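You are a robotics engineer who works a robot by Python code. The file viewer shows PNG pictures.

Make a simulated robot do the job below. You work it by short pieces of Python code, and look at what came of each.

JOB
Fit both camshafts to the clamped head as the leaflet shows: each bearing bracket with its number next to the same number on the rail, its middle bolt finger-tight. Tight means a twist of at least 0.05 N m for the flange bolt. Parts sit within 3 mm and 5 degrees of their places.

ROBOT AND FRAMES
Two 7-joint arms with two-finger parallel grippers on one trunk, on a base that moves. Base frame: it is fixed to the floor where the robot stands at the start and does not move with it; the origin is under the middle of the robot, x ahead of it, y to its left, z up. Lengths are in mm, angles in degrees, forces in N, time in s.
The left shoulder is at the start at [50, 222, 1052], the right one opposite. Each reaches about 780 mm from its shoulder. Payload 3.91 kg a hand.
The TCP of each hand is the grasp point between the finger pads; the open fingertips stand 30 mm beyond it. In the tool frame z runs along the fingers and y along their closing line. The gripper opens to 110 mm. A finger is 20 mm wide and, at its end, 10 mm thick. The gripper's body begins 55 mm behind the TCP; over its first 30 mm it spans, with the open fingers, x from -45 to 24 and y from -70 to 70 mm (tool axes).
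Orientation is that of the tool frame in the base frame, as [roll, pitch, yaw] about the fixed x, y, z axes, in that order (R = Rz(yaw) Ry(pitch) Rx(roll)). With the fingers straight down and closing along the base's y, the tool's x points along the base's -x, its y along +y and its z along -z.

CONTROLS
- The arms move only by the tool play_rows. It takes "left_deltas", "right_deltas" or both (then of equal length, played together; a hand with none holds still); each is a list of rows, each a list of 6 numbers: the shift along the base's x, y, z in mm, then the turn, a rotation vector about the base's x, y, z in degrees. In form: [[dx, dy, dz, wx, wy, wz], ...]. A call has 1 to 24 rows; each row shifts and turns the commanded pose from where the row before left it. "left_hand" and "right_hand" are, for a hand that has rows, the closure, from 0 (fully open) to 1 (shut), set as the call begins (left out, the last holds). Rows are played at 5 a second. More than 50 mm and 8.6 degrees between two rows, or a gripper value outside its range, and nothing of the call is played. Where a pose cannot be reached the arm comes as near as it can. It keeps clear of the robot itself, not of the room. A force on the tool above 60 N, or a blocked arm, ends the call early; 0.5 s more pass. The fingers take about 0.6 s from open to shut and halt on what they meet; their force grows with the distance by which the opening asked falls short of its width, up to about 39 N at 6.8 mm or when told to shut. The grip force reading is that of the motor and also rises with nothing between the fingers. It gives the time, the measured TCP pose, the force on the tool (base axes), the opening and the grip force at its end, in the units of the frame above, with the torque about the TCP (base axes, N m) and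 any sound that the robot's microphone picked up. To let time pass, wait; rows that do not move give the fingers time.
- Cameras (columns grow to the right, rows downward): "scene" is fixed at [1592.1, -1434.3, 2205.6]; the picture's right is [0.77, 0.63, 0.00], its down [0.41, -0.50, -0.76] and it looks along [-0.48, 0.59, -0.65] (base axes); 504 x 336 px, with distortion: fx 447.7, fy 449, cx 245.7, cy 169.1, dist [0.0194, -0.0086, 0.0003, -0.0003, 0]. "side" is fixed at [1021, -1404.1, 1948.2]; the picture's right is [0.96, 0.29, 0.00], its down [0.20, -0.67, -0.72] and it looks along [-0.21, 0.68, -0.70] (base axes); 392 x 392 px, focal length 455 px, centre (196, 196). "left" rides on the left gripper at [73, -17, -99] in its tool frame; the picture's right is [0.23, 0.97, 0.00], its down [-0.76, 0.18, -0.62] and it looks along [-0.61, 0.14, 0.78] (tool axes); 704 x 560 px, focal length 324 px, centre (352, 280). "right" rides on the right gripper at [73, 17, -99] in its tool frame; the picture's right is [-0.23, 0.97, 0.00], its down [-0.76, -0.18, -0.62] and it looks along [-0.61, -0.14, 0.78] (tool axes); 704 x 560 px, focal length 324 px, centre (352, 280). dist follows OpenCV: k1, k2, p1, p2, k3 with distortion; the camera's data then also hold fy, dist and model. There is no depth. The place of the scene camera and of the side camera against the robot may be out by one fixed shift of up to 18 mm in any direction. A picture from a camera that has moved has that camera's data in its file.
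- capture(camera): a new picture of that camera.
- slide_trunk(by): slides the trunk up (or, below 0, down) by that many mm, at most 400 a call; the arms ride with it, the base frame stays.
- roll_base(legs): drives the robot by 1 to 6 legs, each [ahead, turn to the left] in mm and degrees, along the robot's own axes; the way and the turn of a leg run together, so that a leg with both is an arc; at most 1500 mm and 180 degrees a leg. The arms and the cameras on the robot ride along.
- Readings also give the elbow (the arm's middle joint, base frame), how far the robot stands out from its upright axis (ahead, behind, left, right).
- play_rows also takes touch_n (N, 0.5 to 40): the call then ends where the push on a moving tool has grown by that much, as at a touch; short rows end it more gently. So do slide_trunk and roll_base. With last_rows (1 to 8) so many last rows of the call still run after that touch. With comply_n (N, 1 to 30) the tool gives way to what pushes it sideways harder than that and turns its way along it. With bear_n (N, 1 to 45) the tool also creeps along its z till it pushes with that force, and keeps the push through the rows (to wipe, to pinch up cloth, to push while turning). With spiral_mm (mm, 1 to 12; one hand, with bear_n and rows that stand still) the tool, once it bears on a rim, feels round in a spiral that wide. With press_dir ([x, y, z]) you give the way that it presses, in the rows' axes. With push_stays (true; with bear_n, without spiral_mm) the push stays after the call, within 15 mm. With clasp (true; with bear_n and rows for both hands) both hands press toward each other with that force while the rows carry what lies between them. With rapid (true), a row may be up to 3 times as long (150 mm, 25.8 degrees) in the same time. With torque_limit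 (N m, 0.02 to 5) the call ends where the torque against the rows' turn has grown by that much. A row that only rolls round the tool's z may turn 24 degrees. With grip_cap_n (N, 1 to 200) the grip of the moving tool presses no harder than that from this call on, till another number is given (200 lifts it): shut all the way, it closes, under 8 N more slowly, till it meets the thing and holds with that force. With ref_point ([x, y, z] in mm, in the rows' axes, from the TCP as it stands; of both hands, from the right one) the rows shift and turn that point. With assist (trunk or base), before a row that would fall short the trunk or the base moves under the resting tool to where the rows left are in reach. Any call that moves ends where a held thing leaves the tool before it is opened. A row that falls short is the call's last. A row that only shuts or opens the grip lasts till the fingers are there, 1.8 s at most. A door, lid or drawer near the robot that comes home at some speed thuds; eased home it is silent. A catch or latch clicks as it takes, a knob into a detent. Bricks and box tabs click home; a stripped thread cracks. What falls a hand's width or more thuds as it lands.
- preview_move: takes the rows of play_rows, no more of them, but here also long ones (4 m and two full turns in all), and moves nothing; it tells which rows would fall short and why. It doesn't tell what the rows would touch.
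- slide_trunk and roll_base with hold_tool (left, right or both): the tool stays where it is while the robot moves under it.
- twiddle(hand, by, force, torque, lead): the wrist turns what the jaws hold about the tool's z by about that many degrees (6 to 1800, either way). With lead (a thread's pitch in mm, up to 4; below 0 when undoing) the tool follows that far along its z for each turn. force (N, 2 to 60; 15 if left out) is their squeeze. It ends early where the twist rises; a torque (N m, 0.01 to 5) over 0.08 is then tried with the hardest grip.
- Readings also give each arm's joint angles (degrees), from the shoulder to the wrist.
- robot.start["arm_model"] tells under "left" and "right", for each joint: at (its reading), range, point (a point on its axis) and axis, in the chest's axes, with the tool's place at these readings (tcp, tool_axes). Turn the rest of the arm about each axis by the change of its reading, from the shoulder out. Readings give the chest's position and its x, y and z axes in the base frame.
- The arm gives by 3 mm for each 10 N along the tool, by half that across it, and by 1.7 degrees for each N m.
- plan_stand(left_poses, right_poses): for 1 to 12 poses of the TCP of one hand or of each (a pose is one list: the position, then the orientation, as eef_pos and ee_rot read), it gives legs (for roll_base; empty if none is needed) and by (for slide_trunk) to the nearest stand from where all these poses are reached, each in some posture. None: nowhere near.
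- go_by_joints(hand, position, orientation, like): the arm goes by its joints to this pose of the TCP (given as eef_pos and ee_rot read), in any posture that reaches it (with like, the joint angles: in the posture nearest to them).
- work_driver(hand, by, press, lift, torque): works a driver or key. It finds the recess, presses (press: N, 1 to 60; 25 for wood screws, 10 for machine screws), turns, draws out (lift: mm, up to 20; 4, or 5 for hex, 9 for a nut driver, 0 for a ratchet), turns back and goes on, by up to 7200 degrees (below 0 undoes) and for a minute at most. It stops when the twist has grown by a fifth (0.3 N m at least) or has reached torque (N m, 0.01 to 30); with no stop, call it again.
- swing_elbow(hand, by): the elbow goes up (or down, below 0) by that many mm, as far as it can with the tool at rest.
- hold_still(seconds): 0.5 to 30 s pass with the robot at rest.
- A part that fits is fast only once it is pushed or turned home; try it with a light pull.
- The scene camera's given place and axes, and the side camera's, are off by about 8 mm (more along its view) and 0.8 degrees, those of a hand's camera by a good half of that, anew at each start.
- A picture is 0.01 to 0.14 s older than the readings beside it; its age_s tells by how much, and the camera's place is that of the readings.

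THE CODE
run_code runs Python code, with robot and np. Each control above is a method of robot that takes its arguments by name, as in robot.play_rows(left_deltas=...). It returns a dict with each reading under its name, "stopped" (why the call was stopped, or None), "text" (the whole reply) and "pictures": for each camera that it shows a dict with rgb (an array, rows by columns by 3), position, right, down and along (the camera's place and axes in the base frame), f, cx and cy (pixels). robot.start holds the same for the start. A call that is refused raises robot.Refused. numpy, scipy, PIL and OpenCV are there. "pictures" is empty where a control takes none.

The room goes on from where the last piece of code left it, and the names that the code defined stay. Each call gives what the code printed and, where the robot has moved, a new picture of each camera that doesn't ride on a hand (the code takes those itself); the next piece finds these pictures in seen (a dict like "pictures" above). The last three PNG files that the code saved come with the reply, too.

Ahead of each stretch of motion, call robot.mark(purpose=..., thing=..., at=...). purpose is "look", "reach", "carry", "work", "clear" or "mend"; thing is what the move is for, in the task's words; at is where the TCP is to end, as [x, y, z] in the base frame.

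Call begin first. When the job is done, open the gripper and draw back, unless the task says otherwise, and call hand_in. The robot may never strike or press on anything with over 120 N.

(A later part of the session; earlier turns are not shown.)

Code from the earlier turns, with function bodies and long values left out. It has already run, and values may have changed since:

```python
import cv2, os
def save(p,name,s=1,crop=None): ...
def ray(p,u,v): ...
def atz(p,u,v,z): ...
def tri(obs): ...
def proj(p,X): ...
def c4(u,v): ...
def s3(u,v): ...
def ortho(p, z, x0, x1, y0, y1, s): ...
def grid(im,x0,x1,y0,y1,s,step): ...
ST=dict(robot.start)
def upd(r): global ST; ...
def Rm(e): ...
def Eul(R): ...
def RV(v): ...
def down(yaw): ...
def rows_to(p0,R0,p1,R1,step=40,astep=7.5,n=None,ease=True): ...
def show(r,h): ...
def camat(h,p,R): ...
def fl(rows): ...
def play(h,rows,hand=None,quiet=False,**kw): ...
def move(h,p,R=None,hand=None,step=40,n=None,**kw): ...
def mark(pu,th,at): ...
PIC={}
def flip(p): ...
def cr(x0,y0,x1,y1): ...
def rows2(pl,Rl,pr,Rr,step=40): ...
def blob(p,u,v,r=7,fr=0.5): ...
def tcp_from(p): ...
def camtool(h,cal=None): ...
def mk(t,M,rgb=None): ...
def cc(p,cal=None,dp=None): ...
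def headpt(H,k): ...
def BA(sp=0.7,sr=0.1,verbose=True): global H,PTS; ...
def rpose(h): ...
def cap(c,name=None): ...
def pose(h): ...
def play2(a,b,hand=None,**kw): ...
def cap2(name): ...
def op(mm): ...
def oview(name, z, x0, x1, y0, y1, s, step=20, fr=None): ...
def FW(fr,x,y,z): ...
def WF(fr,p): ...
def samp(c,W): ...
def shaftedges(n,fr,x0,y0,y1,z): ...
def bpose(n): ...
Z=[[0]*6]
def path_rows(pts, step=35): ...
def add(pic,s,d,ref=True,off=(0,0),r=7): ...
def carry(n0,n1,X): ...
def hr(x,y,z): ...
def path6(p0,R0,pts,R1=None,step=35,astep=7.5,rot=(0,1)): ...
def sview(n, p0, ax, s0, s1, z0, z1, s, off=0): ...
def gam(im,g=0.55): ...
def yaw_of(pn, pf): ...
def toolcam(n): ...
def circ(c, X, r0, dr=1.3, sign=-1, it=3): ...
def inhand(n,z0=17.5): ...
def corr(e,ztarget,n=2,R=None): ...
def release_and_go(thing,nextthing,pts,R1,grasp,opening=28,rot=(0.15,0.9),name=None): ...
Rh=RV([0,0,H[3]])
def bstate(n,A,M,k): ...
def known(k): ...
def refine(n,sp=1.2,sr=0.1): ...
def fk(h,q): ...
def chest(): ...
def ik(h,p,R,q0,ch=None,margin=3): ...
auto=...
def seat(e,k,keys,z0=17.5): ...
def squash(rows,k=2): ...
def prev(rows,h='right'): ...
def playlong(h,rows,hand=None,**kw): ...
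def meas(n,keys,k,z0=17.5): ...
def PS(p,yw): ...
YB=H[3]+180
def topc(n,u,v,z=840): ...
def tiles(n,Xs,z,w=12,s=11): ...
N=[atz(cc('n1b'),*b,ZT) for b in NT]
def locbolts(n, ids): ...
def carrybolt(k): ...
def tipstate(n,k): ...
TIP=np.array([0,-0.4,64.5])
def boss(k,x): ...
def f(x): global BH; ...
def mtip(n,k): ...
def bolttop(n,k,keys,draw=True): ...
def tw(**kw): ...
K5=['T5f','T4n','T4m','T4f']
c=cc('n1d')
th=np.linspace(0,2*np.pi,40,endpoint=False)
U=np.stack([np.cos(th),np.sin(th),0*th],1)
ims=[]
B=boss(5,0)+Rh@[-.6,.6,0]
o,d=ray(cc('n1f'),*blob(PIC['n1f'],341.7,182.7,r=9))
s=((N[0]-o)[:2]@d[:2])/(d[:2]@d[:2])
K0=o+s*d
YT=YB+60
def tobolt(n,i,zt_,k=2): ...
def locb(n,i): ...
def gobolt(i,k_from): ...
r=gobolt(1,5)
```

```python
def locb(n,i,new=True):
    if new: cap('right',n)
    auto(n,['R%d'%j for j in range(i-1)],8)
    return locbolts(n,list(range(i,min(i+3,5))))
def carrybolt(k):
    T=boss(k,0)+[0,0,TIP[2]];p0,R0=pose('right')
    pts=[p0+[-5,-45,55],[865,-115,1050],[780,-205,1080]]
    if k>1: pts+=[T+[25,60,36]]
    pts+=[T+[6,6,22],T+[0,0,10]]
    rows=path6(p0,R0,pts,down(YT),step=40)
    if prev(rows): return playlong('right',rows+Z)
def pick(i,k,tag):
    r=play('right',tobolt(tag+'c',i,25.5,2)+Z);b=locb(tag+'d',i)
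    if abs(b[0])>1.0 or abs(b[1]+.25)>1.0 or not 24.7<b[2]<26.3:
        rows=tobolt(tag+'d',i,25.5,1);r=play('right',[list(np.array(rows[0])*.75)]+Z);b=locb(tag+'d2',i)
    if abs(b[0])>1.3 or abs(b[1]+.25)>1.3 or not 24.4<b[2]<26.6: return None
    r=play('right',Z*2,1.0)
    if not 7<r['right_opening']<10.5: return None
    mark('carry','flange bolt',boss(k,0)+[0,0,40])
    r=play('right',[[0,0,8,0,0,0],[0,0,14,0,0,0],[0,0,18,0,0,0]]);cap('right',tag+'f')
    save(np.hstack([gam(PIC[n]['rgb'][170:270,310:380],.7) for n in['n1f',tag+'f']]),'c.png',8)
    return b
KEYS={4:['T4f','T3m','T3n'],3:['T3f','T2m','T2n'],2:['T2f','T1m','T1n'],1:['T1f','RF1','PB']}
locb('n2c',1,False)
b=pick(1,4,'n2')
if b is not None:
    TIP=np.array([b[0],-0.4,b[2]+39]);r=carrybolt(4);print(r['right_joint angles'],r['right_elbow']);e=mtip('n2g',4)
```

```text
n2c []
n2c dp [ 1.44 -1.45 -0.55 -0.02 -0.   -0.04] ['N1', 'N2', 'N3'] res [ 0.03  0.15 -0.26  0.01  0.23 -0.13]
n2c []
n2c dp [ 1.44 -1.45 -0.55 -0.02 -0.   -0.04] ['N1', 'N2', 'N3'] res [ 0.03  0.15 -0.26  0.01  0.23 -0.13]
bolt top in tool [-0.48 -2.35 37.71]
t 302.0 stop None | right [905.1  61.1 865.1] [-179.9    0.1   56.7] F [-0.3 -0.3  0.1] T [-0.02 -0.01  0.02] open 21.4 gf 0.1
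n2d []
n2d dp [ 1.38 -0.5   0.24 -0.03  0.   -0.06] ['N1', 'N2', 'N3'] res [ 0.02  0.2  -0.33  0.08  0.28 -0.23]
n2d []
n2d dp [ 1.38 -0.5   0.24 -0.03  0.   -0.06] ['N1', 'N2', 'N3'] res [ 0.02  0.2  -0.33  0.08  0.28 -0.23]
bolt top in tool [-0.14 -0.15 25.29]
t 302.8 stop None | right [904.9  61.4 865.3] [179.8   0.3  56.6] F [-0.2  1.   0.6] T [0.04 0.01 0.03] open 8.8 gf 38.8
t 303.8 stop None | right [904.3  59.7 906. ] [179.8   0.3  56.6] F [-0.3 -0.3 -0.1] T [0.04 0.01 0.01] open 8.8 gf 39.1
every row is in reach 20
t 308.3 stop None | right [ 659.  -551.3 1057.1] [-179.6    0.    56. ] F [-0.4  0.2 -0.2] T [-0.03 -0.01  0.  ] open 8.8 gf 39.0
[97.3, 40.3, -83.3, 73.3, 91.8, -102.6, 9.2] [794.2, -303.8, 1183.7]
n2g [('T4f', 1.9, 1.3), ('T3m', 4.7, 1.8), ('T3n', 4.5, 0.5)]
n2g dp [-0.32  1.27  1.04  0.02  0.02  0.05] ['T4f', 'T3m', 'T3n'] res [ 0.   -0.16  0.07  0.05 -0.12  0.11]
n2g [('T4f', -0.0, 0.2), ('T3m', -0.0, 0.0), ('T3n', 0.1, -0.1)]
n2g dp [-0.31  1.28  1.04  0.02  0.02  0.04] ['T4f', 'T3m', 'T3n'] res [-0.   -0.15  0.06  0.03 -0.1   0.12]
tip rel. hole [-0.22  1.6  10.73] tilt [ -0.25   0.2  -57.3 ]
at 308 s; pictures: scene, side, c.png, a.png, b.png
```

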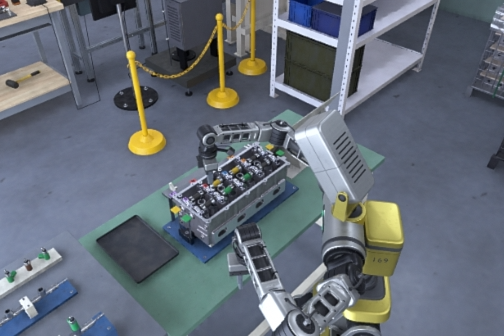

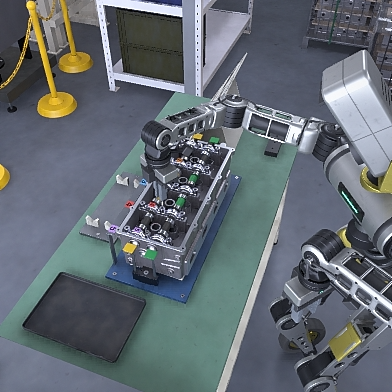

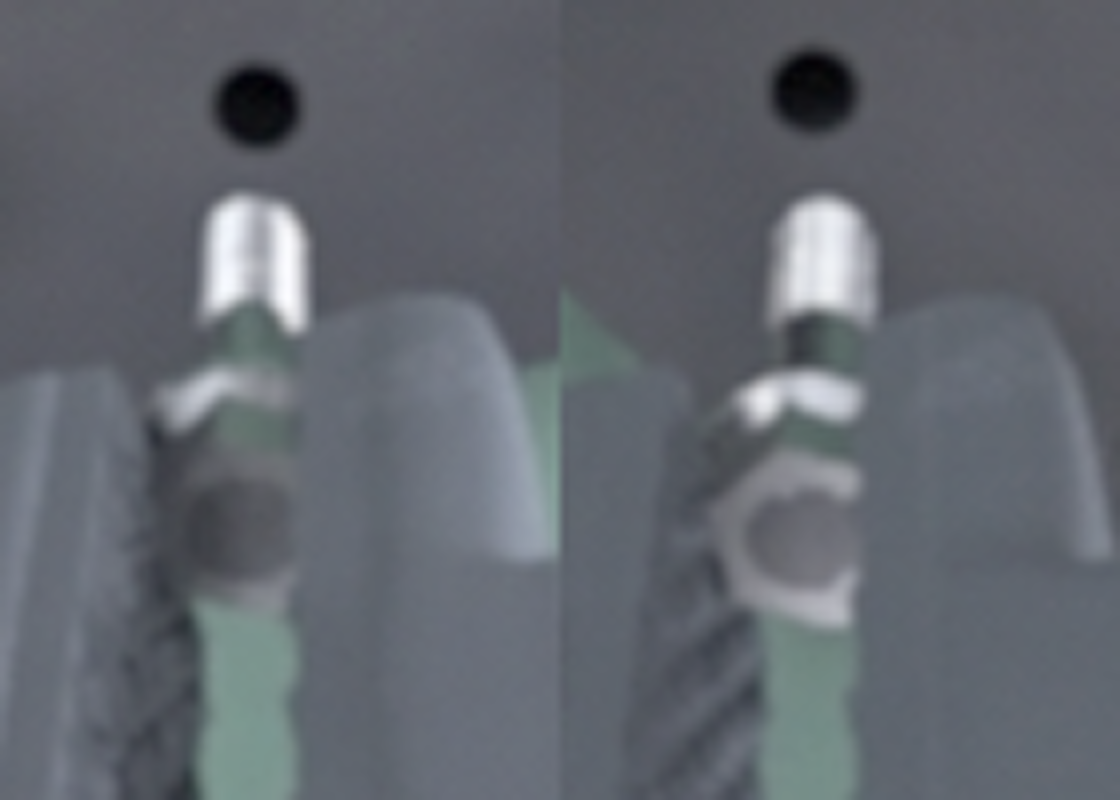

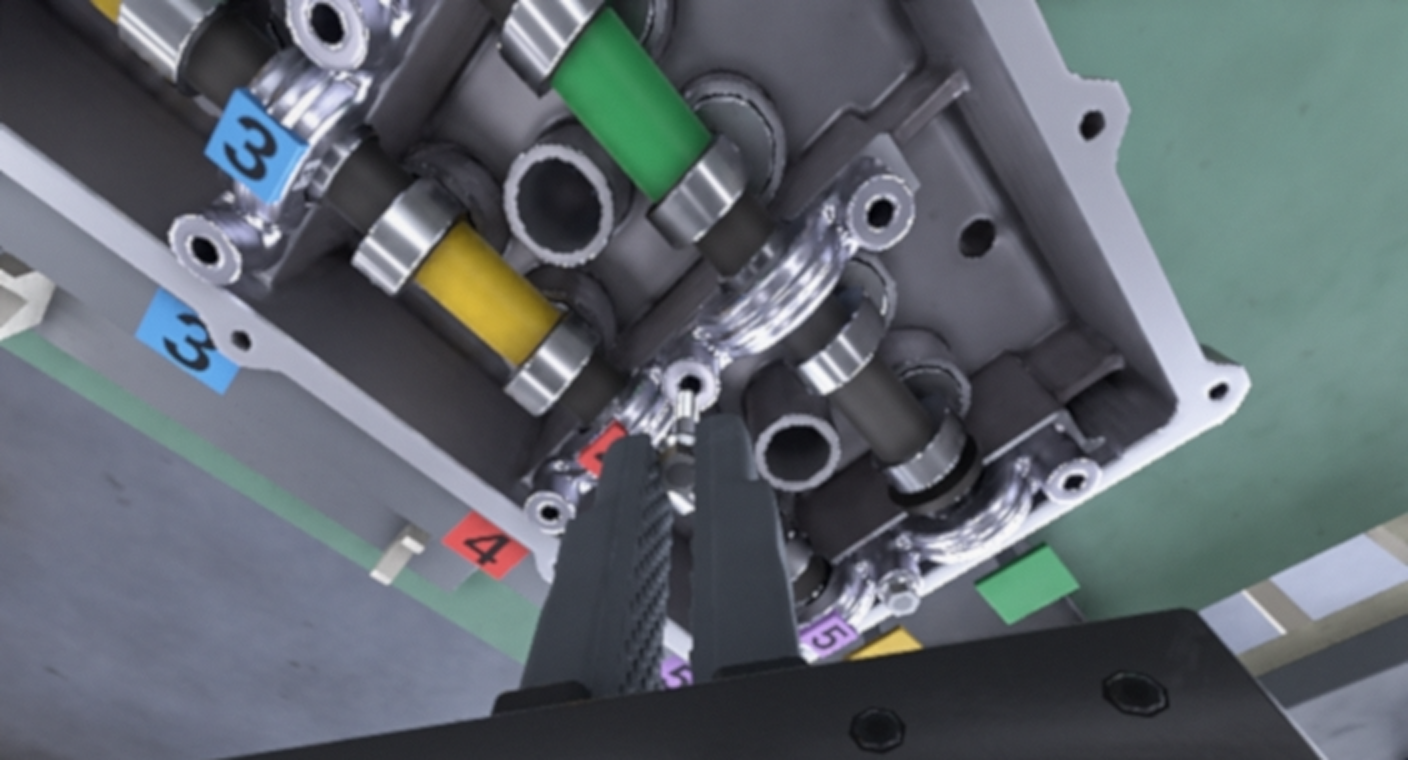

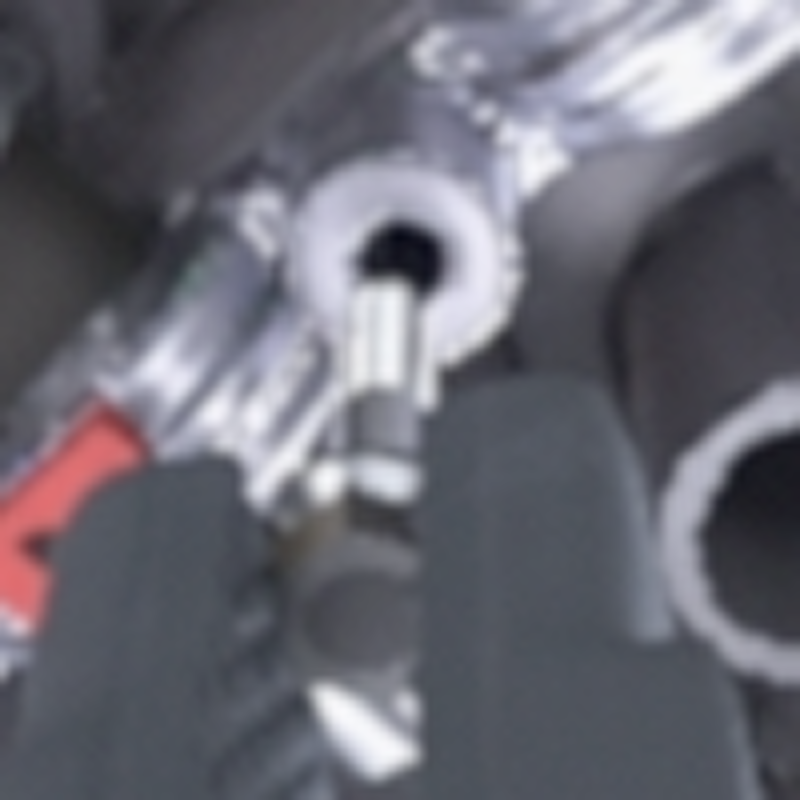

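```python
def tipfrom(n,b):
    g=cv2.cvtColor(PIC[n]['rgb'],cv2.COLOR_RGB2GRAY).astype(float);pr_=g[199:204,330:355].mean(0);bg=pr_[:4].mean()
    xs=np.arange(0,24,.05);f=np.interp(xs,np.arange(25),pr_);m=xs[f>bg+.3*(pr_.max()-bg)];u=330.5+(m[0]+m[-1])/2
    col=g[190:201,int(u)-1:int(u)+2].mean(1);ys=np.arange(0,10,.05);f=np.interp(ys,np.arange(11),col);v=190.5+ys[f>bg+.4*(col.max()-bg)][0]
    tc=toolcam(n);z=b[2]+39;y=atz(tc,u,201.5,z-2.5)[1];x=atz(tc,u,v,z)[0]-2.85;print(n,'tip px',u,v,'->',x,y,z);return np.array([x,y,z])
tipfrom('n1f',[0,0,25.46]);TIP=tipfrom('n2f',b)
KEYS={4:['T4f','T4n','T3m','T3n','T5f'],3:['T3f','T3n','T2m','T2n','T4f'],2:['T2f','T2n','T1m','T1n','T3f'],1:['T1f','T1n','T2f','PB']}
def mtip(n,k,new=True):
    p=cap('right',n) if new else PIC[n]
    ks=KEYS[k] if p['tcp'][0][2]>1035 else [x for x in KEYS[k] if x!='T%dn'%k]
    auto(n,ks,8);refine(n,1.8);e=tipstate(n,k)
    save(p,'a.png',1.5,(0,0,704,380));save(gam(p['rgb'],.8),'b.png',8,(295,160,395,260));return e
def insert(e,k,tag):
    r=play('right',[hr(-.8*e[0]/2,-.8*e[1]/2,(2.8-e[2])/2)]*2+Z,touch_n=4);e=mtip(tag+'h',k)
    if r['stopped'] or np.abs(e[:2]).max()>2: return e,r
    r=play('right',[hr(-.75*e[0],-.75*e[1],-1)]+[hr(0,0,-2)]*4,touch_n=4);e=mtip(tag+'i',k)
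    if r['stopped'] is None and e[2]<-4 and r['right_contact_force'][2]<2:
        r=play('right',[hr(-.4*e[0],-.4*e[1],-3)]+[hr(0,0,-3)]*3+[hr(0,0,-1.5)]*7+Z,touch_n=5);e=mtip(tag+'j',k)
    return e,r
e=mtip('n2g',4,False);e,r=insert(e,4,'n2')
```

```text
n1f tip px 341.975 194.5 -> -0.26401688912060317 -0.5870009900787387 64.46000000000001
n2f tip px 343.175 194.85 -> -0.5277154987127575 0.049076229202484 64.29300321723005
n2g [('T4f', -0.0, 0.1), ('T4n', 0.0, -0.2), ('T3m', -0.0, 0.0), ('T3n', 0.1, -0.1), ('T5f', -0.0, -0.6)]
n2g dp [-0.36  1.3   1.2  -0.02  0.01  0.02] ['T4f', 'T3m', 'T3n', 'T4n', 'T5f'] res [-0.09 -0.36  0.05 -0.03 -0.01  0.13  0.07  0.04 -0.05  0.3 ]
tip rel. hole [-0.05  1.02 10.89] tilt [ -0.24   0.16 -57.3 ]
t 309.1 stop None | right [ 657.6 -553.1 1047.9] [-179.7   -0.1   56.1] F [0.7 0.2 0. ] T [0.02 0.   0.  ] open 8.8 gf 38.2
n2h [('T4f', -0.4, 3.6), ('T4n', 0.7, 1.5), ('T3n', 2.3, 3.2), ('T5f', -1.3, 1.3)]
n2h dp [ 0.99  1.13  0.49 -0.05 -0.02  0.  ] ['T4f', 'T4n', 'T3n', 'T5f'] res [-0.16 -0.22  0.01  0.01  0.08 -0.02  0.08  0.29]
tip rel. hole [-0.18 -0.82  2.39] tilt [ -0.19   0.11 -57.3 ]
t 310.4 stop None | right [ 658.3 -552.5 1040.4] [-179.7    0.    56.1] F [ 0.   0.9 -0.4] T [0.   0.01 0.03] open 8.8 gf 38.9
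n2i [('T4f', -0.3, 4.2), ('T4n', 0.7, 2.0), ('T3n', 2.8, 3.7), ('T5f', -1.1, 2.0)]
n2i dp [ 1.06  1.29  0.27 -0.01 -0.01  0.02] ['T4f', 'T4n', 'T3n', 'T5f'] res [-0.11 -0.1   0.1  -0.08 -0.02  0.03  0.06  0.14]
tip rel. hole [-0.17  0.54 -6.36] tilt [ -0.23   0.2  -57.3 ]
t 313.3 stop stopped in row 12 (right hand): the force on the tool changed by as much as was asked; the commanded pose now lies on the row's line, as far along as the tool got | right [ 659.7 -553.6 1020.2] [-179.7    0.    56.1] F [-0.3  0.3  1. ] T [-0.06 -0.01 -0.01] open 8.8 gf 38.9
n2j [('T4f', -1.5, 2.8), ('T3n', -0.4, 1.7), ('T5f', -2.4, 1.7)]
n2j dp [ 1.04  0.21 -0.   -0.03 -0.01  0.11] ['T4f', 'T3n', 'T5f'] res [-0.26  0.    0.04  0.03  0.32 -0.06]
tip rel. hole [  0.81  -0.13 -25.35] tilt [ -0.2    0.06 -57.3 ]
at 313 s; pictures: scene, side, a.png, b.png
```

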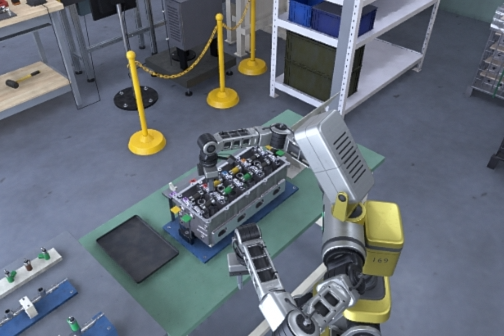

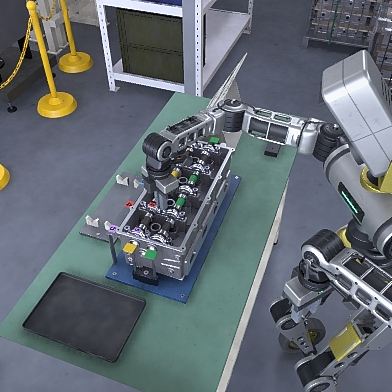

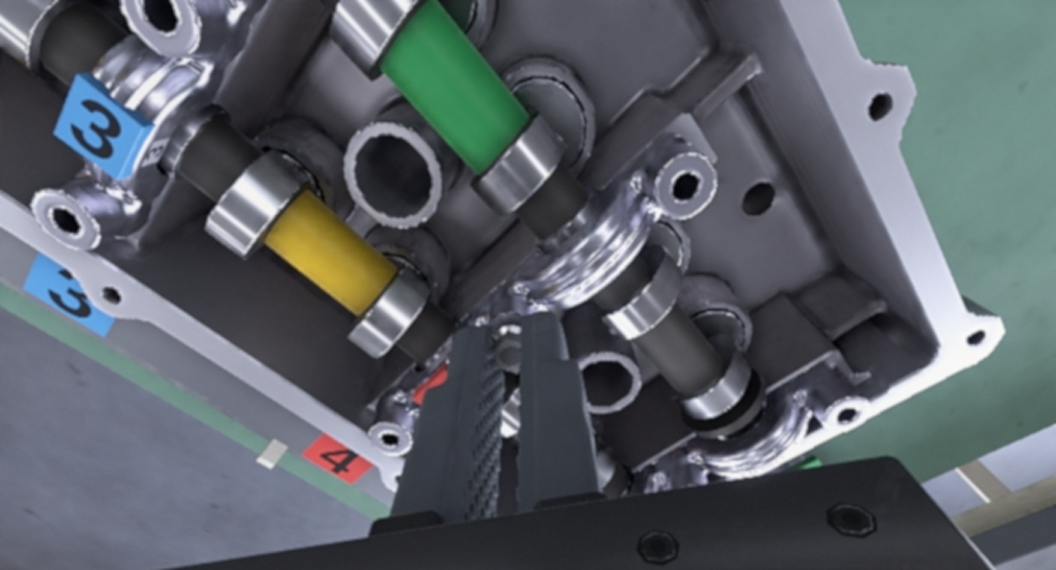

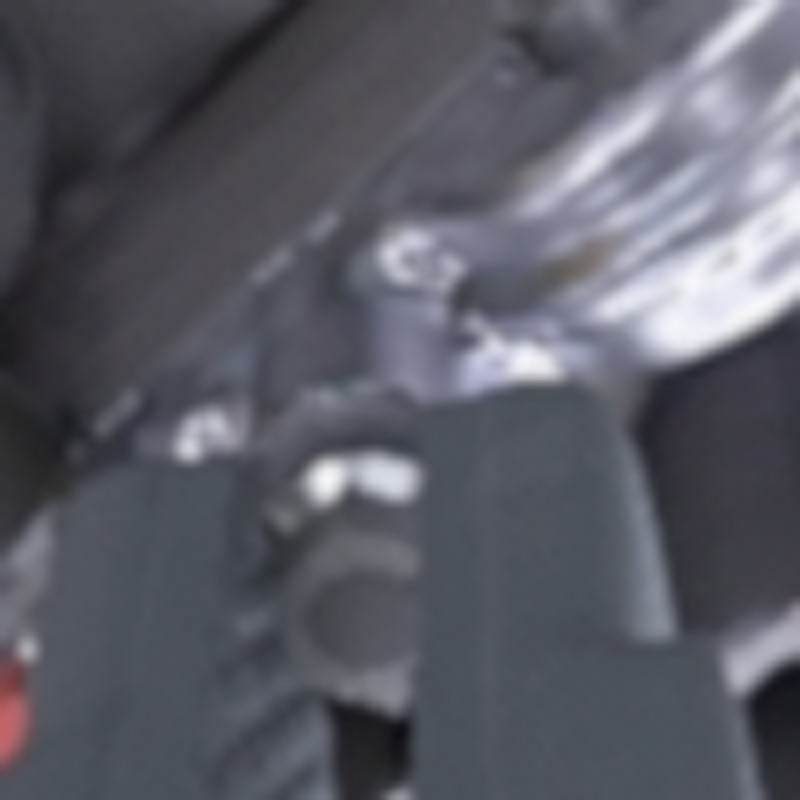

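```python
mark('work','flange bolt',boss(4,0)+[0,0,33.5])
r=tw(by=1800,lead=1.0,torque=0.12)
K=['T4f','T3n','T3m','T5f']
cap('right','n2k');hgt,b=bolttop('n2k',4,K)
```

```text
t 373.8 stop None | right [ 659.4 -552.4 1017.3] [ 180.     0.1 -102.4] F [-0.2  0.3  0.6] T [-0.02 -0.01  0.02] open 16.9 gf 0.1
[73.8, 34.9, -49.8, 75.4, 67.5, -115.1, 164.9] [798.7, -328.2, 1091.1] | : 1; fingers rolled: 1178.0; strokes: 14
n2k [('T4f', 2.2, 1.8), ('T5f', 4.1, 5.0)]
n2k dp [ 0.12 -1.36  0.01  0.03 -0.   -0.05] ['T4f', 'T5f'] res [-0.19  0.13  0.11 -0.09]
n2k [('T4f', 0.2, -0.2), ('T5f', -0.1, 0.1)]
n2k dp [ 0.1  -1.34  0.05  0.03 -0.   -0.05] ['T4f', 'T5f'] res [-0.19  0.14  0.11 -0.1 ]
top px [341.71 239.06] r 3.18 top above boss 10.62 side miss 0.82 | tcp above boss 35.59 top in tool [-0.77 -0.02 24.97] tilt [ -0.04   0.04 -57.3 ]
at 374 s; pictures: scene, side, a.png, b.png
```

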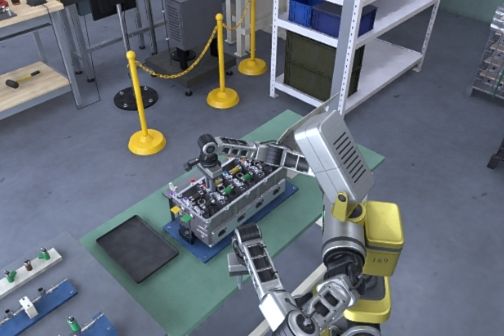

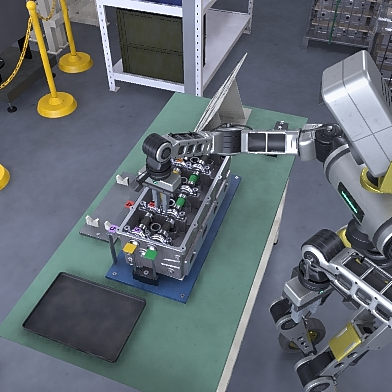

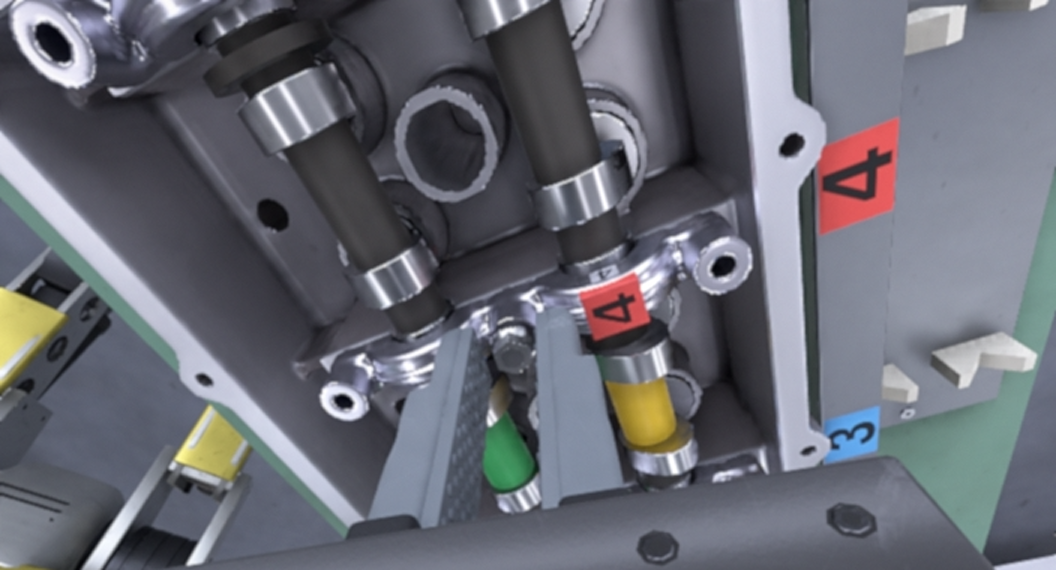

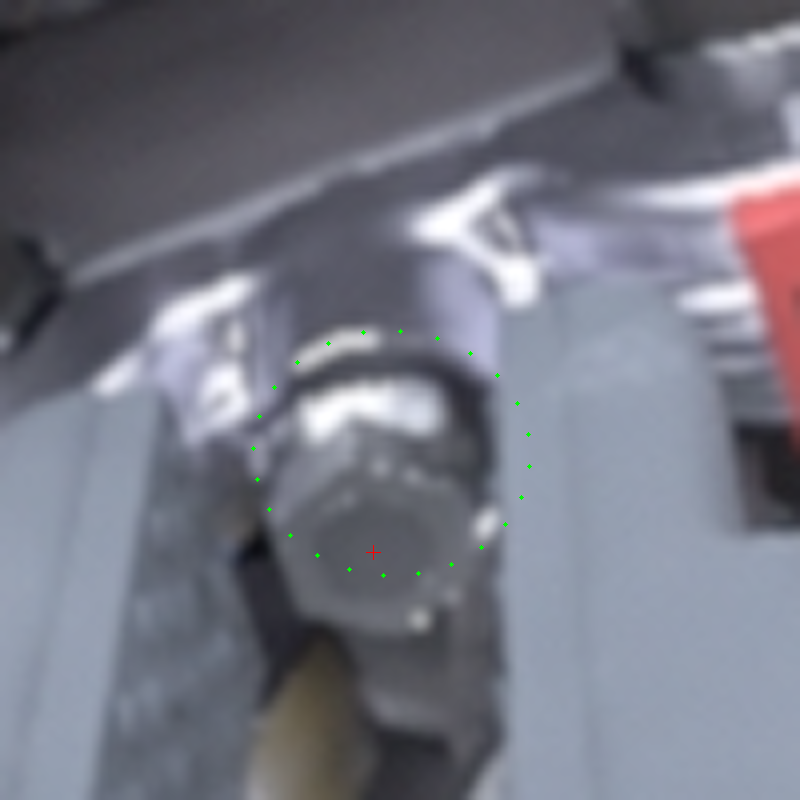

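```python
def rewind(k,tag,K):
    t,R=pose('right');j7=ST['right_joint angles'][6];dyaw=60*round(j7/60)
    if dyaw:
        n=int(np.ceil(abs(dyaw)/23));play('right',[[0,0,0,*(R[:,2]*-dyaw/n)]]*n)
    if ST['right_elbow'][2]<1230:
        r=upd(robot.swing_elbow(hand='right',by=float(1285-ST['right_elbow'][2])));print(r['right_joint angles'],r['right_elbow'])
    cap('right',tag);hgt,b=bolttop(tag,k,K,False)
    if abs(b[0])>1.5 or abs(b[1])>1.5 or not 24.3<b[2]<26.8:
        t,R=bpose(tag);play('right',rows_to(t,R,boss(k,0)+[0,0,hgt+25.6],down(Eul(R)[2]+180),n=1)+Z)
        cap('right',tag+'2');hgt,b=bolttop(tag+'2',k,K,False)
    return hgt,b
hgt,b=rewind(4,'n2l',K)
if abs(b[0])<2 and abs(b[1])<2 and 24<b[2]<27:
    r=tw(by=1080,lead=1.0,torque=0.12)
    cap('right','n2m');hgt,b=bolttop('n2m',4,K)
```

```text
t 375.9 stop None | right [ 659.2 -552.4 1017.3] [-179.9    0.1   77.8] F [0.2 0.2 0.5] T [-0.03 -0.01 -0.01] open 16.9 gf 0.1
[124.7, 30.7, -140.7, 75.4, 128.2, -71.5, -21.0] [825.3, -330.2, 1286.6]
n2l [('T4f', 1.9, 3.4), ('T3n', 1.7, -0.3)]
n2l dp [-0.32  0.81 -0.86  0.03  0.03  0.34] ['T4f', 'T3n'] res [ 0.11 -0.41 -0.09  0.28]
n2l [('T4f', -0.1, 0.4), ('T3n', -0.1, -1.0)]
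n2l dp [-0.33  0.74 -0.86  0.03  0.03  0.4 ] ['T4f', 'T3n'] res [ 0.11 -0.43 -0.1   0.29]
top px [341.48 236.77] r 3.2 top above boss 9.7 side miss 0.8 | tcp above boss 35.58 top in tool [-0.15  0.01 25.88] tilt [ -0.03  -0.13 -57.3 ]
t 405.4 stop the twist at the wrist rose to the torque asked for | right [ 659.9 -552.9 1016.3] [-179.8    0.5   35.7] F [0.8 0.4 0.2] T [-0.02  0.01 -0.02] open 17.1 gf 0.0
[87.5, 41.0, -74.7, 76.1, 84.4, -102.4, 30.2] [792.9, -301.5, 1146.5] | : 1; fingers rolled: 638.0; strokes: 6; stopped: the twist at the wrist rose to the torque asked for
n2m [('T4f', 1.4, 3.3), ('T3n', 2.6, -0.0), ('T3m', 3.9, 1.6), ('T5f', -1.6, 1.8)]
n2m dp [ 0.71  0.83  0.77 -0.02  0.02  0.16] ['T4f', 'T3n', 'T3m', 'T5f'] res [-0.25 -0.28  0.03  0.28  0.13 -0.    0.1   0.09]
n2m [('T4f', 0.2, 0.3), ('T3n', -0.1, -0.3), ('T3m', -0.2, 0.0), ('T5f', -0.2, -0.1)]
n2m dp [ 0.72  0.83  0.78 -0.02  0.02  0.16] ['T4f', 'T3n', 'T3m', 'T5f'] res [-0.27 -0.27  0.04  0.32  0.13 -0.04  0.12  0.09]
top px [341.19 237.64] r 3.16 top above boss 7.02 side miss 0.18 | tcp above boss 34.77 top in tool [-1.63 -0.55 27.77] tilt [ -0.47  -0.21 -57.3 ]
at 405 s; pictures: scene, side, a.png, b.png
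```

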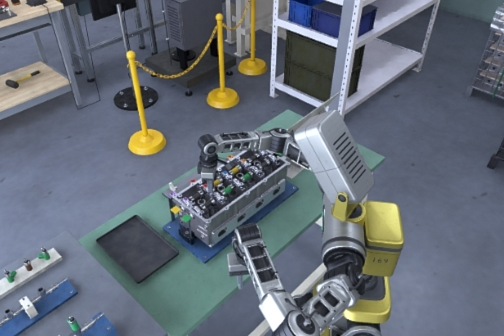

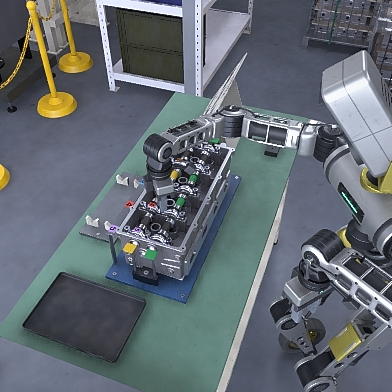

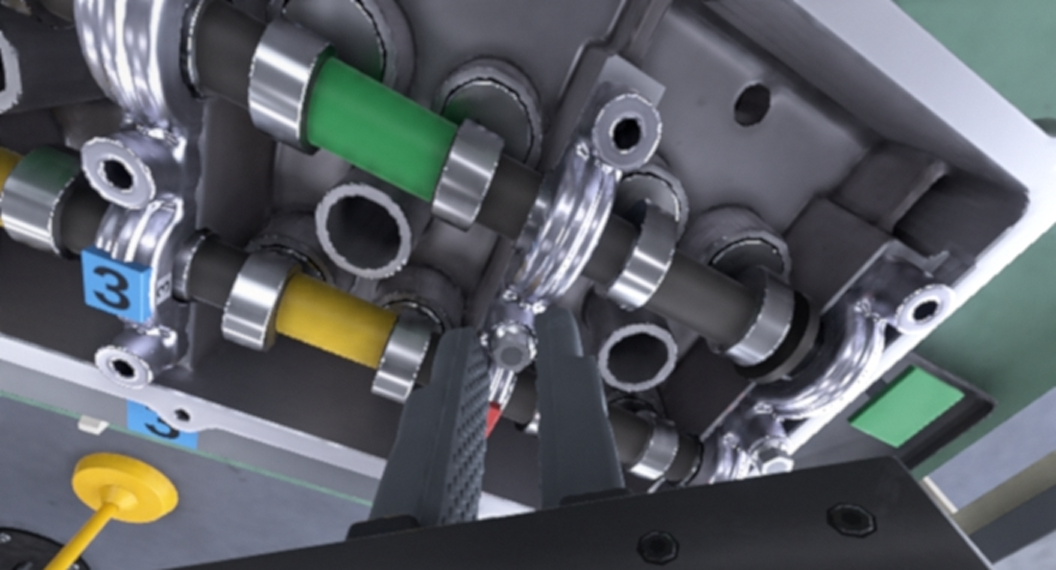

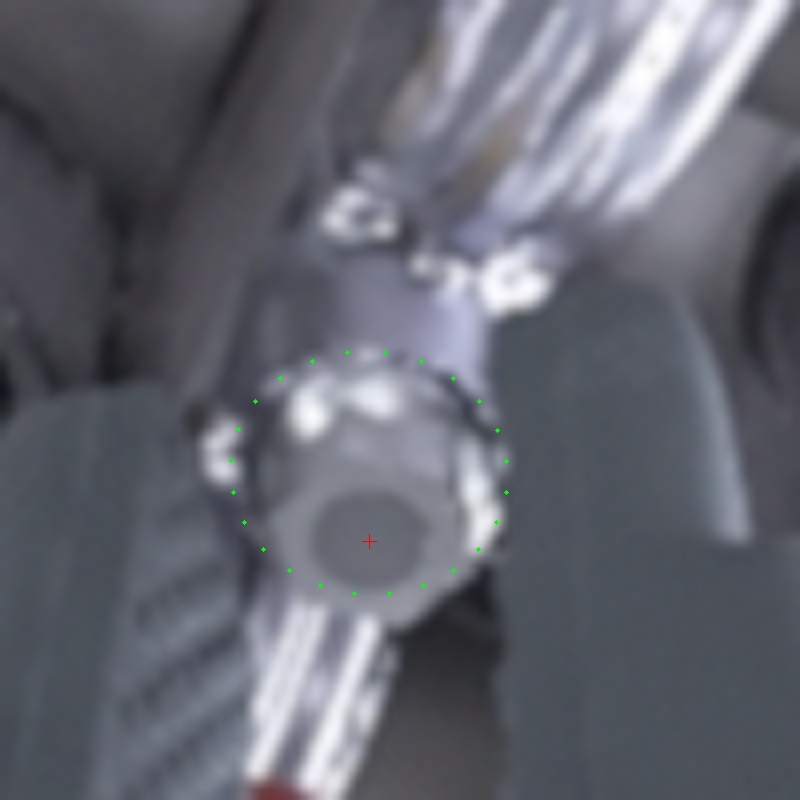

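```python
r=gobolt(2,4);b=locb('n3c',2)
b=pick(2,3,'n3') if np.abs(b[:2]).max()<5 else None
if b is not None:
    TIP=tipfrom('n3f',b);r=carrybolt(3);print(r['right_joint angles'],r['right_elbow']);e=mtip('n3g',3)
    if np.abs(TIP[:2]).max()<1.5 and np.abs(e[:2]).max()<5: e,r=insert(e,3,'n3')
```

```text
every row is in reach 21
t 406.1 stop None | right [ 659.2 -551.1 1035.5] [-179.9    0.5   35.7] F [ 1.1  0.1 -0.4] T [-0.01 -0.01  0.01] open 17.1 gf 0.1
t 410.4 stop None | right [908.2 101.8 879.6] [-180.    0.   56.] F [0.1 0.3 0.2] T [ 0.   -0.01  0.05] open 22.1 gf 0.2
[96.8, 138.2, -103.6, 79.6, 86.6, -80.0, -82.1] [1155.8, -40.4, 1119.4]
n3c [('R0', -2.7, 1.3)]
n3c dp [ 2.18 -0.01  0.24 -0.04  0.   -0.08] ['R0', 'N2', 'N3', 'N4'] res [-0.05  0.2  -0.25  0.07  0.19 -0.04  0.08 -0.15]
n3c []
n3c dp [ 2.18 -0.01  0.24 -0.04  0.   -0.08] ['R0', 'N2', 'N3', 'N4'] res [-0.05  0.2  -0.25  0.07  0.19 -0.04  0.08 -0.15]
bolt top in tool [-0.65 -0.29 40.11]
t 411.3 stop None | right [908.3  99.9 865.3] [-179.9    0.    56. ] F [-0.4  0.5  1.1] T [0.   0.02 0.  ] open 22.1 gf 0.0
n3d [('R0', -1.2, 1.5)]
n3d dp [ 1.08 -0.11 -0.86 -0.06  0.   -0.08] ['R0', 'N2', 'N3', 'N4'] res [ 0.03  0.19 -0.27  0.11 -0.04 -0.07  0.23 -0.14]
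n3d []
n3d dp [ 1.08 -0.11 -0.86 -0.06  0.   -0.08] ['R0', 'N2', 'N3', 'N4'] res [ 0.03  0.19 -0.27  0.11 -0.04 -0.07  0.23 -0.14]
bolt top in tool [ 0.31 -1.15 25.39]
t 412.0 stop None | right [908.4  99.8 865.6] [-179.9    0.    56. ] F [1.2 0.  0.2] T [ 0.   -0.03 -0.02] open 9.0 gf 39.8
t 413.1 stop None | right [908.6 100.  903.5] [-180.    0.   56.] F [-0.4  0.7 -0.1] T [ 0.01  0.01 -0.01] open 9.0 gf 39.1
n3f tip px 341.1 194.2 -> 0.033172937577498285 -1.024772341652124 64.388337440627
every row is in reach 18
t 417.4 stop None | right [ 665.4 -444.4 1057.3] [179.9   0.   56. ] F [ 0.1  1.  -0.6] T [ 0.01 -0.05 -0.02] open 9.0 gf 38.7
[91.4, 58.7, -73.7, 87.7, 90.0, -107.5, 4.8] [817.6, -212.2, 1159.8]
n3g [('T3f', -0.1, 1.4), ('T3n', -0.5, 1.0), ('T2m', -1.9, -1.4), ('T2n', -1.0, 0.7), ('T4f', -0.1, 0.9)]
n3g dp [ 0.25 -0.1  -0.93 -0.02  0.02  0.05] ['T3f', 'T3n', 'T2m', 'T2n', 'T4f'] res [ 0.08 -0.67 -0.19 -0.17  0.4   1.32 -0.62 -0.29  0.16  0.12]
tip rel. hole [-0.82  2.77 10.16] tilt [ -0.09   0.01 -57.3 ]
t 418.2 stop None | right [ 667.4 -446.1 1048.7] [179.9   0.   56. ] F [0.9 0.1 0.1] T [ 0.02  0.01 -0.02] open 9.0 gf 39.6
n3h [('T3f', 1.1, 3.3), ('T3n', 1.3, 1.0), ('T2n', 3.0, 1.8), ('T4f', 0.3, 1.4)]
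n3h dp [0.36 1.26 0.23 0.01 0.02 0.08] ['T3f', 'T3n', 'T2n', 'T4f'] res [ 0.02 -0.48  0.03  0.12  0.04  0.2  -0.14  0.16]
tip rel. hole [0.76 0.15 3.36] tilt [  0.07   0.05 -57.3 ]
t 419.6 stop None | right [ 666.3 -446.9 1040.3] [179.9   0.   56. ] F [-0.4  0.3 -0.5] T [ 0.    0.   -0.02] open 9.0 gf 39.4
n3i [('T3f', 1.4, 0.4), ('T3n', 1.1, -0.6), ('T2n', 1.6, -0.8), ('T4f', 0.7, -0.1)]
n3i dp [-0.4   0.44  0.31 -0.01  0.02  0.09] ['T3f', 'T3n', 'T2n', 'T4f'] res [ 0.02 -0.38 -0.14  0.19  0.12  0.17 -0.06  0.08]
tip rel. hole [ 0.29 -0.81 -6.04] tilt [  0.07   0.02 -57.3 ]
t 422.1 stop None | right [ 666.1 -446.6 1021.4] [-180.    -0.1   56. ] F [-1.1  0.8  3.3] T [ 0.1   0.   -0.01] open 8.9 gf 39.1
n3j [('T3f', 0.9, -0.4), ('T2n', 0.0, -1.3), ('T4f', 0.5, -0.1)]
n3j dp [-0.35 -0.02 -0.04  0.01  0.01  0.08] ['T3f', 'T2n', 'T4f'] res [-0.03 -0.12  0.01  0.14  0.02 -0.02]
tip rel. hole [ -0.33   0.05 -25.76] tilt [ -0.09   0.05 -57.3 ]
at 422 s; pictures: scene, side, c.png, a.png, b.png
```

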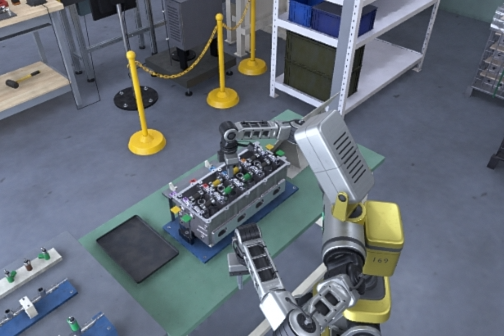

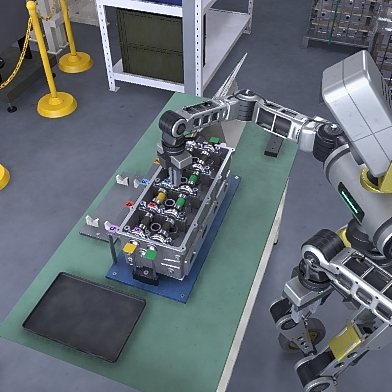

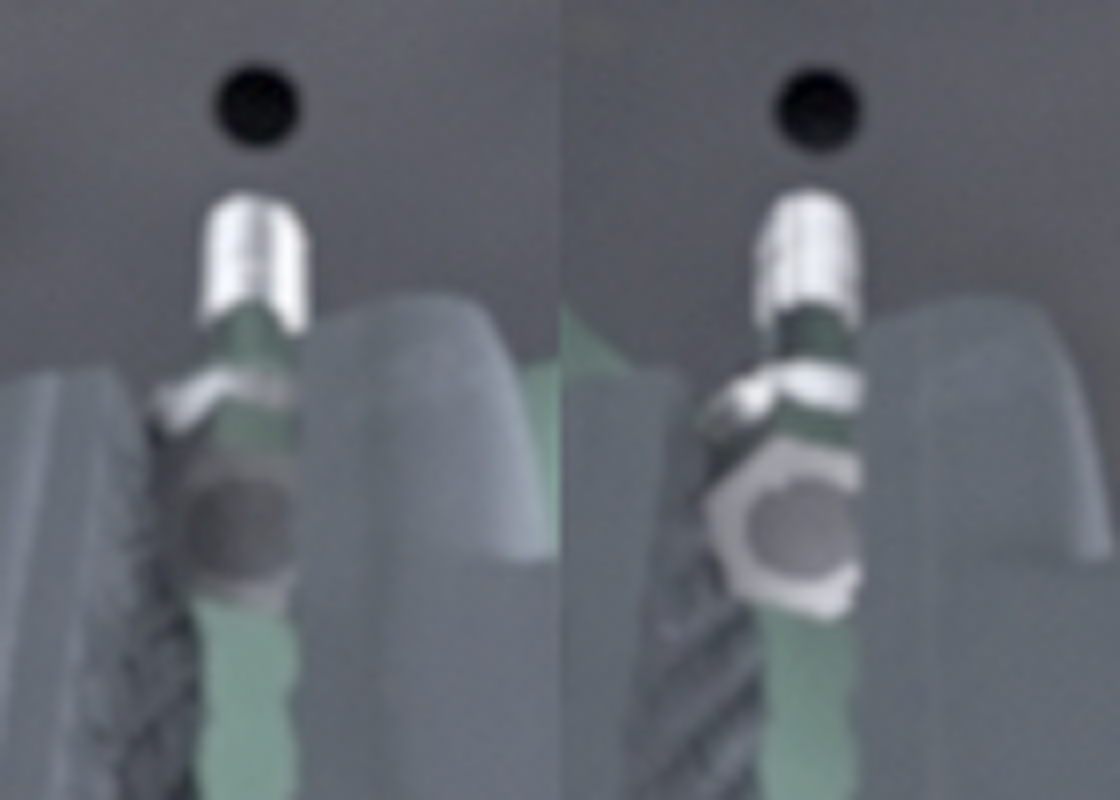

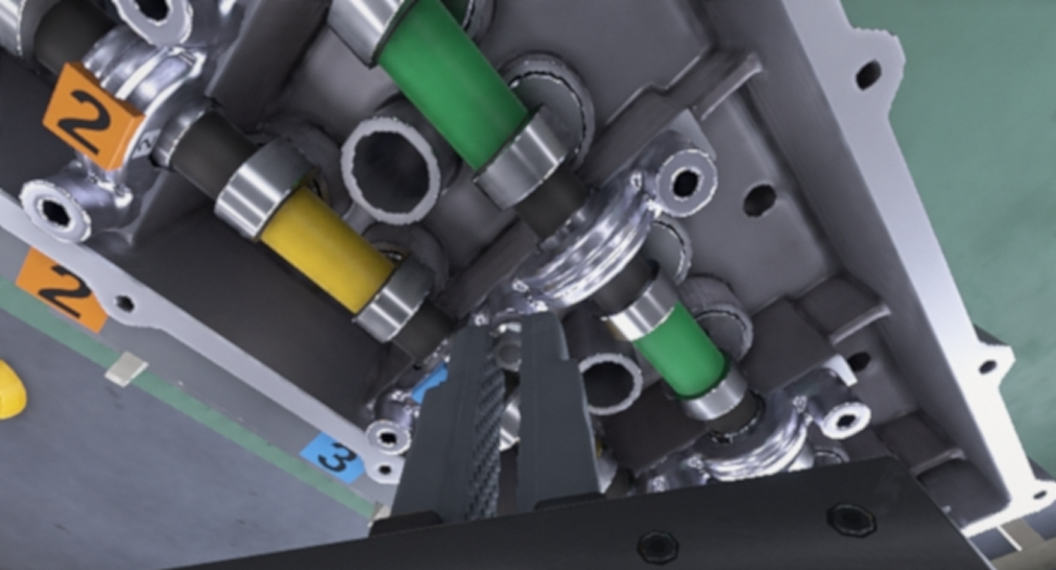

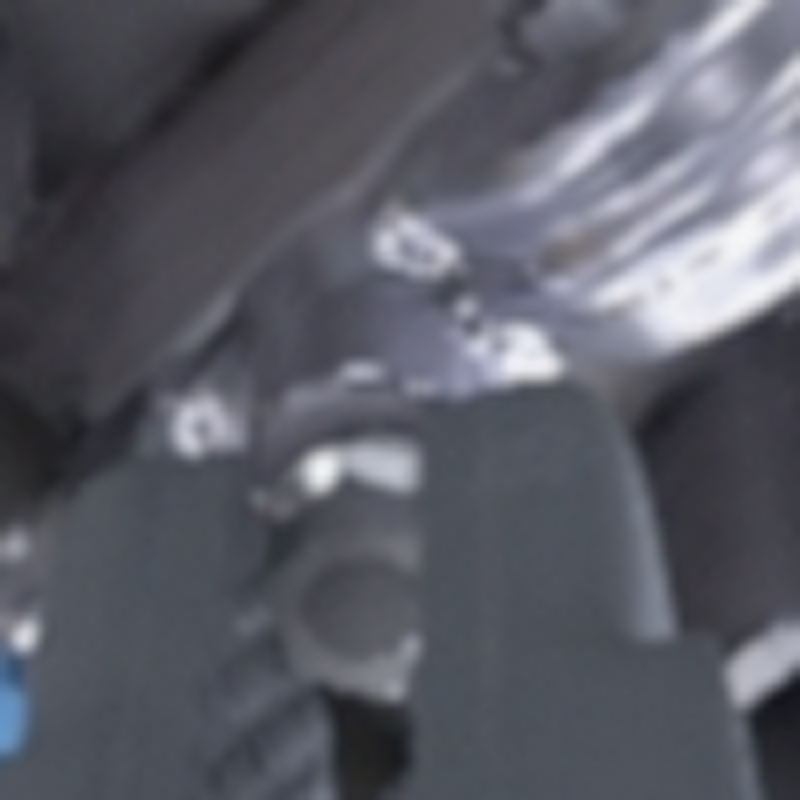

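```python
def rewind(k,tag,K):
    t,R=pose('right');j7=ST['right_joint angles'][6];dyaw=60*round(j7/60) if abs(j7)>45 else 0
    if dyaw:
        n=int(np.ceil(abs(dyaw)/23));play('right',[[0,0,0,*(R[:,2]*-dyaw/n)]]*n)
    r=upd(robot.swing_elbow(hand='right',by=float(1330-ST['right_elbow'][2])));print(r['right_joint angles'],r['right_elbow'])
    cap('right',tag);hgt,b=bolttop(tag,k,K)
    if np.abs(b[:2]).max()<5 and 21<b[2]<30 and(abs(b[0])>1.8 or abs(b[1])>1.8 or not 24<b[2]<27):
        t,R=bpose(tag);play('right',rows_to(t,R,boss(k,0)+[0,0,hgt+25.6],down(Eul(R)[2]+180),n=1)+Z)
        cap('right',tag+'2');hgt,b=bolttop(tag+'2',k,K)
    return hgt,b
def rundown(k,tag,K):
    mark('work','flange bolt',boss(k,0)+[0,0,33.5])
    r=tw(by=600,lead=1.0)
    if r['stopped']: return r
    hgt,b=rewind(k,tag+'l',K)
    if abs(b[0])<2.2 and abs(b[1])<2.2 and 23.7<b[2]<27.3:
        r=tw(by=1560,lead=1.0,torque=0.12)
        cap('right',tag+'m');hgt,b=bolttop(tag+'m',k,K)
    return r
r=rundown(3,'n3',['T3f','T2n','T2m','T4f'])
```

```text
t 444.4 stop None | right [ 667.4 -445.4 1019.7] [-179.9   -0.3   -4.1] F [ 0.7 -0.2 -0.3] T [-0.01  0.02 -0.03] open 17.2 gf 0.1
[67.7, 53.6, -45.9, 89.4, 75.6, -115.2, 63.5] [818.8, -230.2, 1090.4] | : 1; fingers rolled: 600.0; strokes: 5
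t 445.5 stop None | right [ 667.1 -445.6 1018.8] [179.8  -0.1  56.2] F [-0.7 -0.2 -1.3] T [0.02 0.   0.03] open 17.2 gf 0.2
[134.9, 48.8, -146.3, 89.6, 119.4, -73.1, -2.0] [839.5, -228.1, 1284.4]
n3l [('T3f', 1.2, 3.4), ('T2n', 3.2, 3.1), ('T4f', 0.4, 1.6)]
n3l dp [ 0.38  1.29 -0.07 -0.03 -0.01  0.  ] ['T3f', 'T2n', 'T4f'] res [-0.05 -0.12  0.03  0.    0.01  0.14]
n3l [('T3f', 0.1, 0.1), ('T2n', -0.0, -0.0), ('T4f', -0.0, -0.2)]
n3l dp [ 0.38  1.3  -0.07 -0.03 -0.01  0.  ] ['T3f', 'T2n', 'T4f'] res [-0.06 -0.13  0.04  0.    0.01  0.16]
top px [343.2  238.75] r 3.31 top above boss 10.75 side miss 0.46 | tcp above boss 37.15 top in tool [-1.6   0.41 26.4 ] tilt [  0.2   -0.08 -57.3 ]
t 494.8 stop the twist at the wrist rose to the torque asked for | right [ 667.5 -444.7 1015.3] [179.9  -0.7 -29.8] F [ 0.  -0.6  0.6] T [ 0.    0.02 -0.02] open 16.1 gf 0.0
[66.4, 53.5, -44.7, 89.5, 75.4, -115.0, 89.0] [818.3, -229.2, 1087.6] | : 1; fingers rolled: 1194.0; strokes: 9; stopped: the twist at the wrist rose to the torque asked for
n3m [('T3f', 3.3, 2.9), ('T2m', 2.2, 1.2)]
n3m dp [ 1.4   0.11 -0.07  0.   -0.   -0.01] ['T3f', 'T2m'] res [ 0.01 -0.   -0.04 -0.02]
n3m [('T3f', 0.0, 0.0), ('T2m', 0.0, -0.0)]
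n3m dp [ 1.4   0.09 -0.04  0.   -0.   -0.01] ['T3f', 'T2m'] res [ 0.   -0.   -0.03 -0.01]
top px [341.58 239.55] r 3.17 top above boss 7.21 side miss 0.51 | tcp above boss 33.29 top in tool [-1.63 -0.33 26.05] tilt [  0.79  -0.38 -57.29]
at 495 s; pictures: scene, side, a.png, b.png
```

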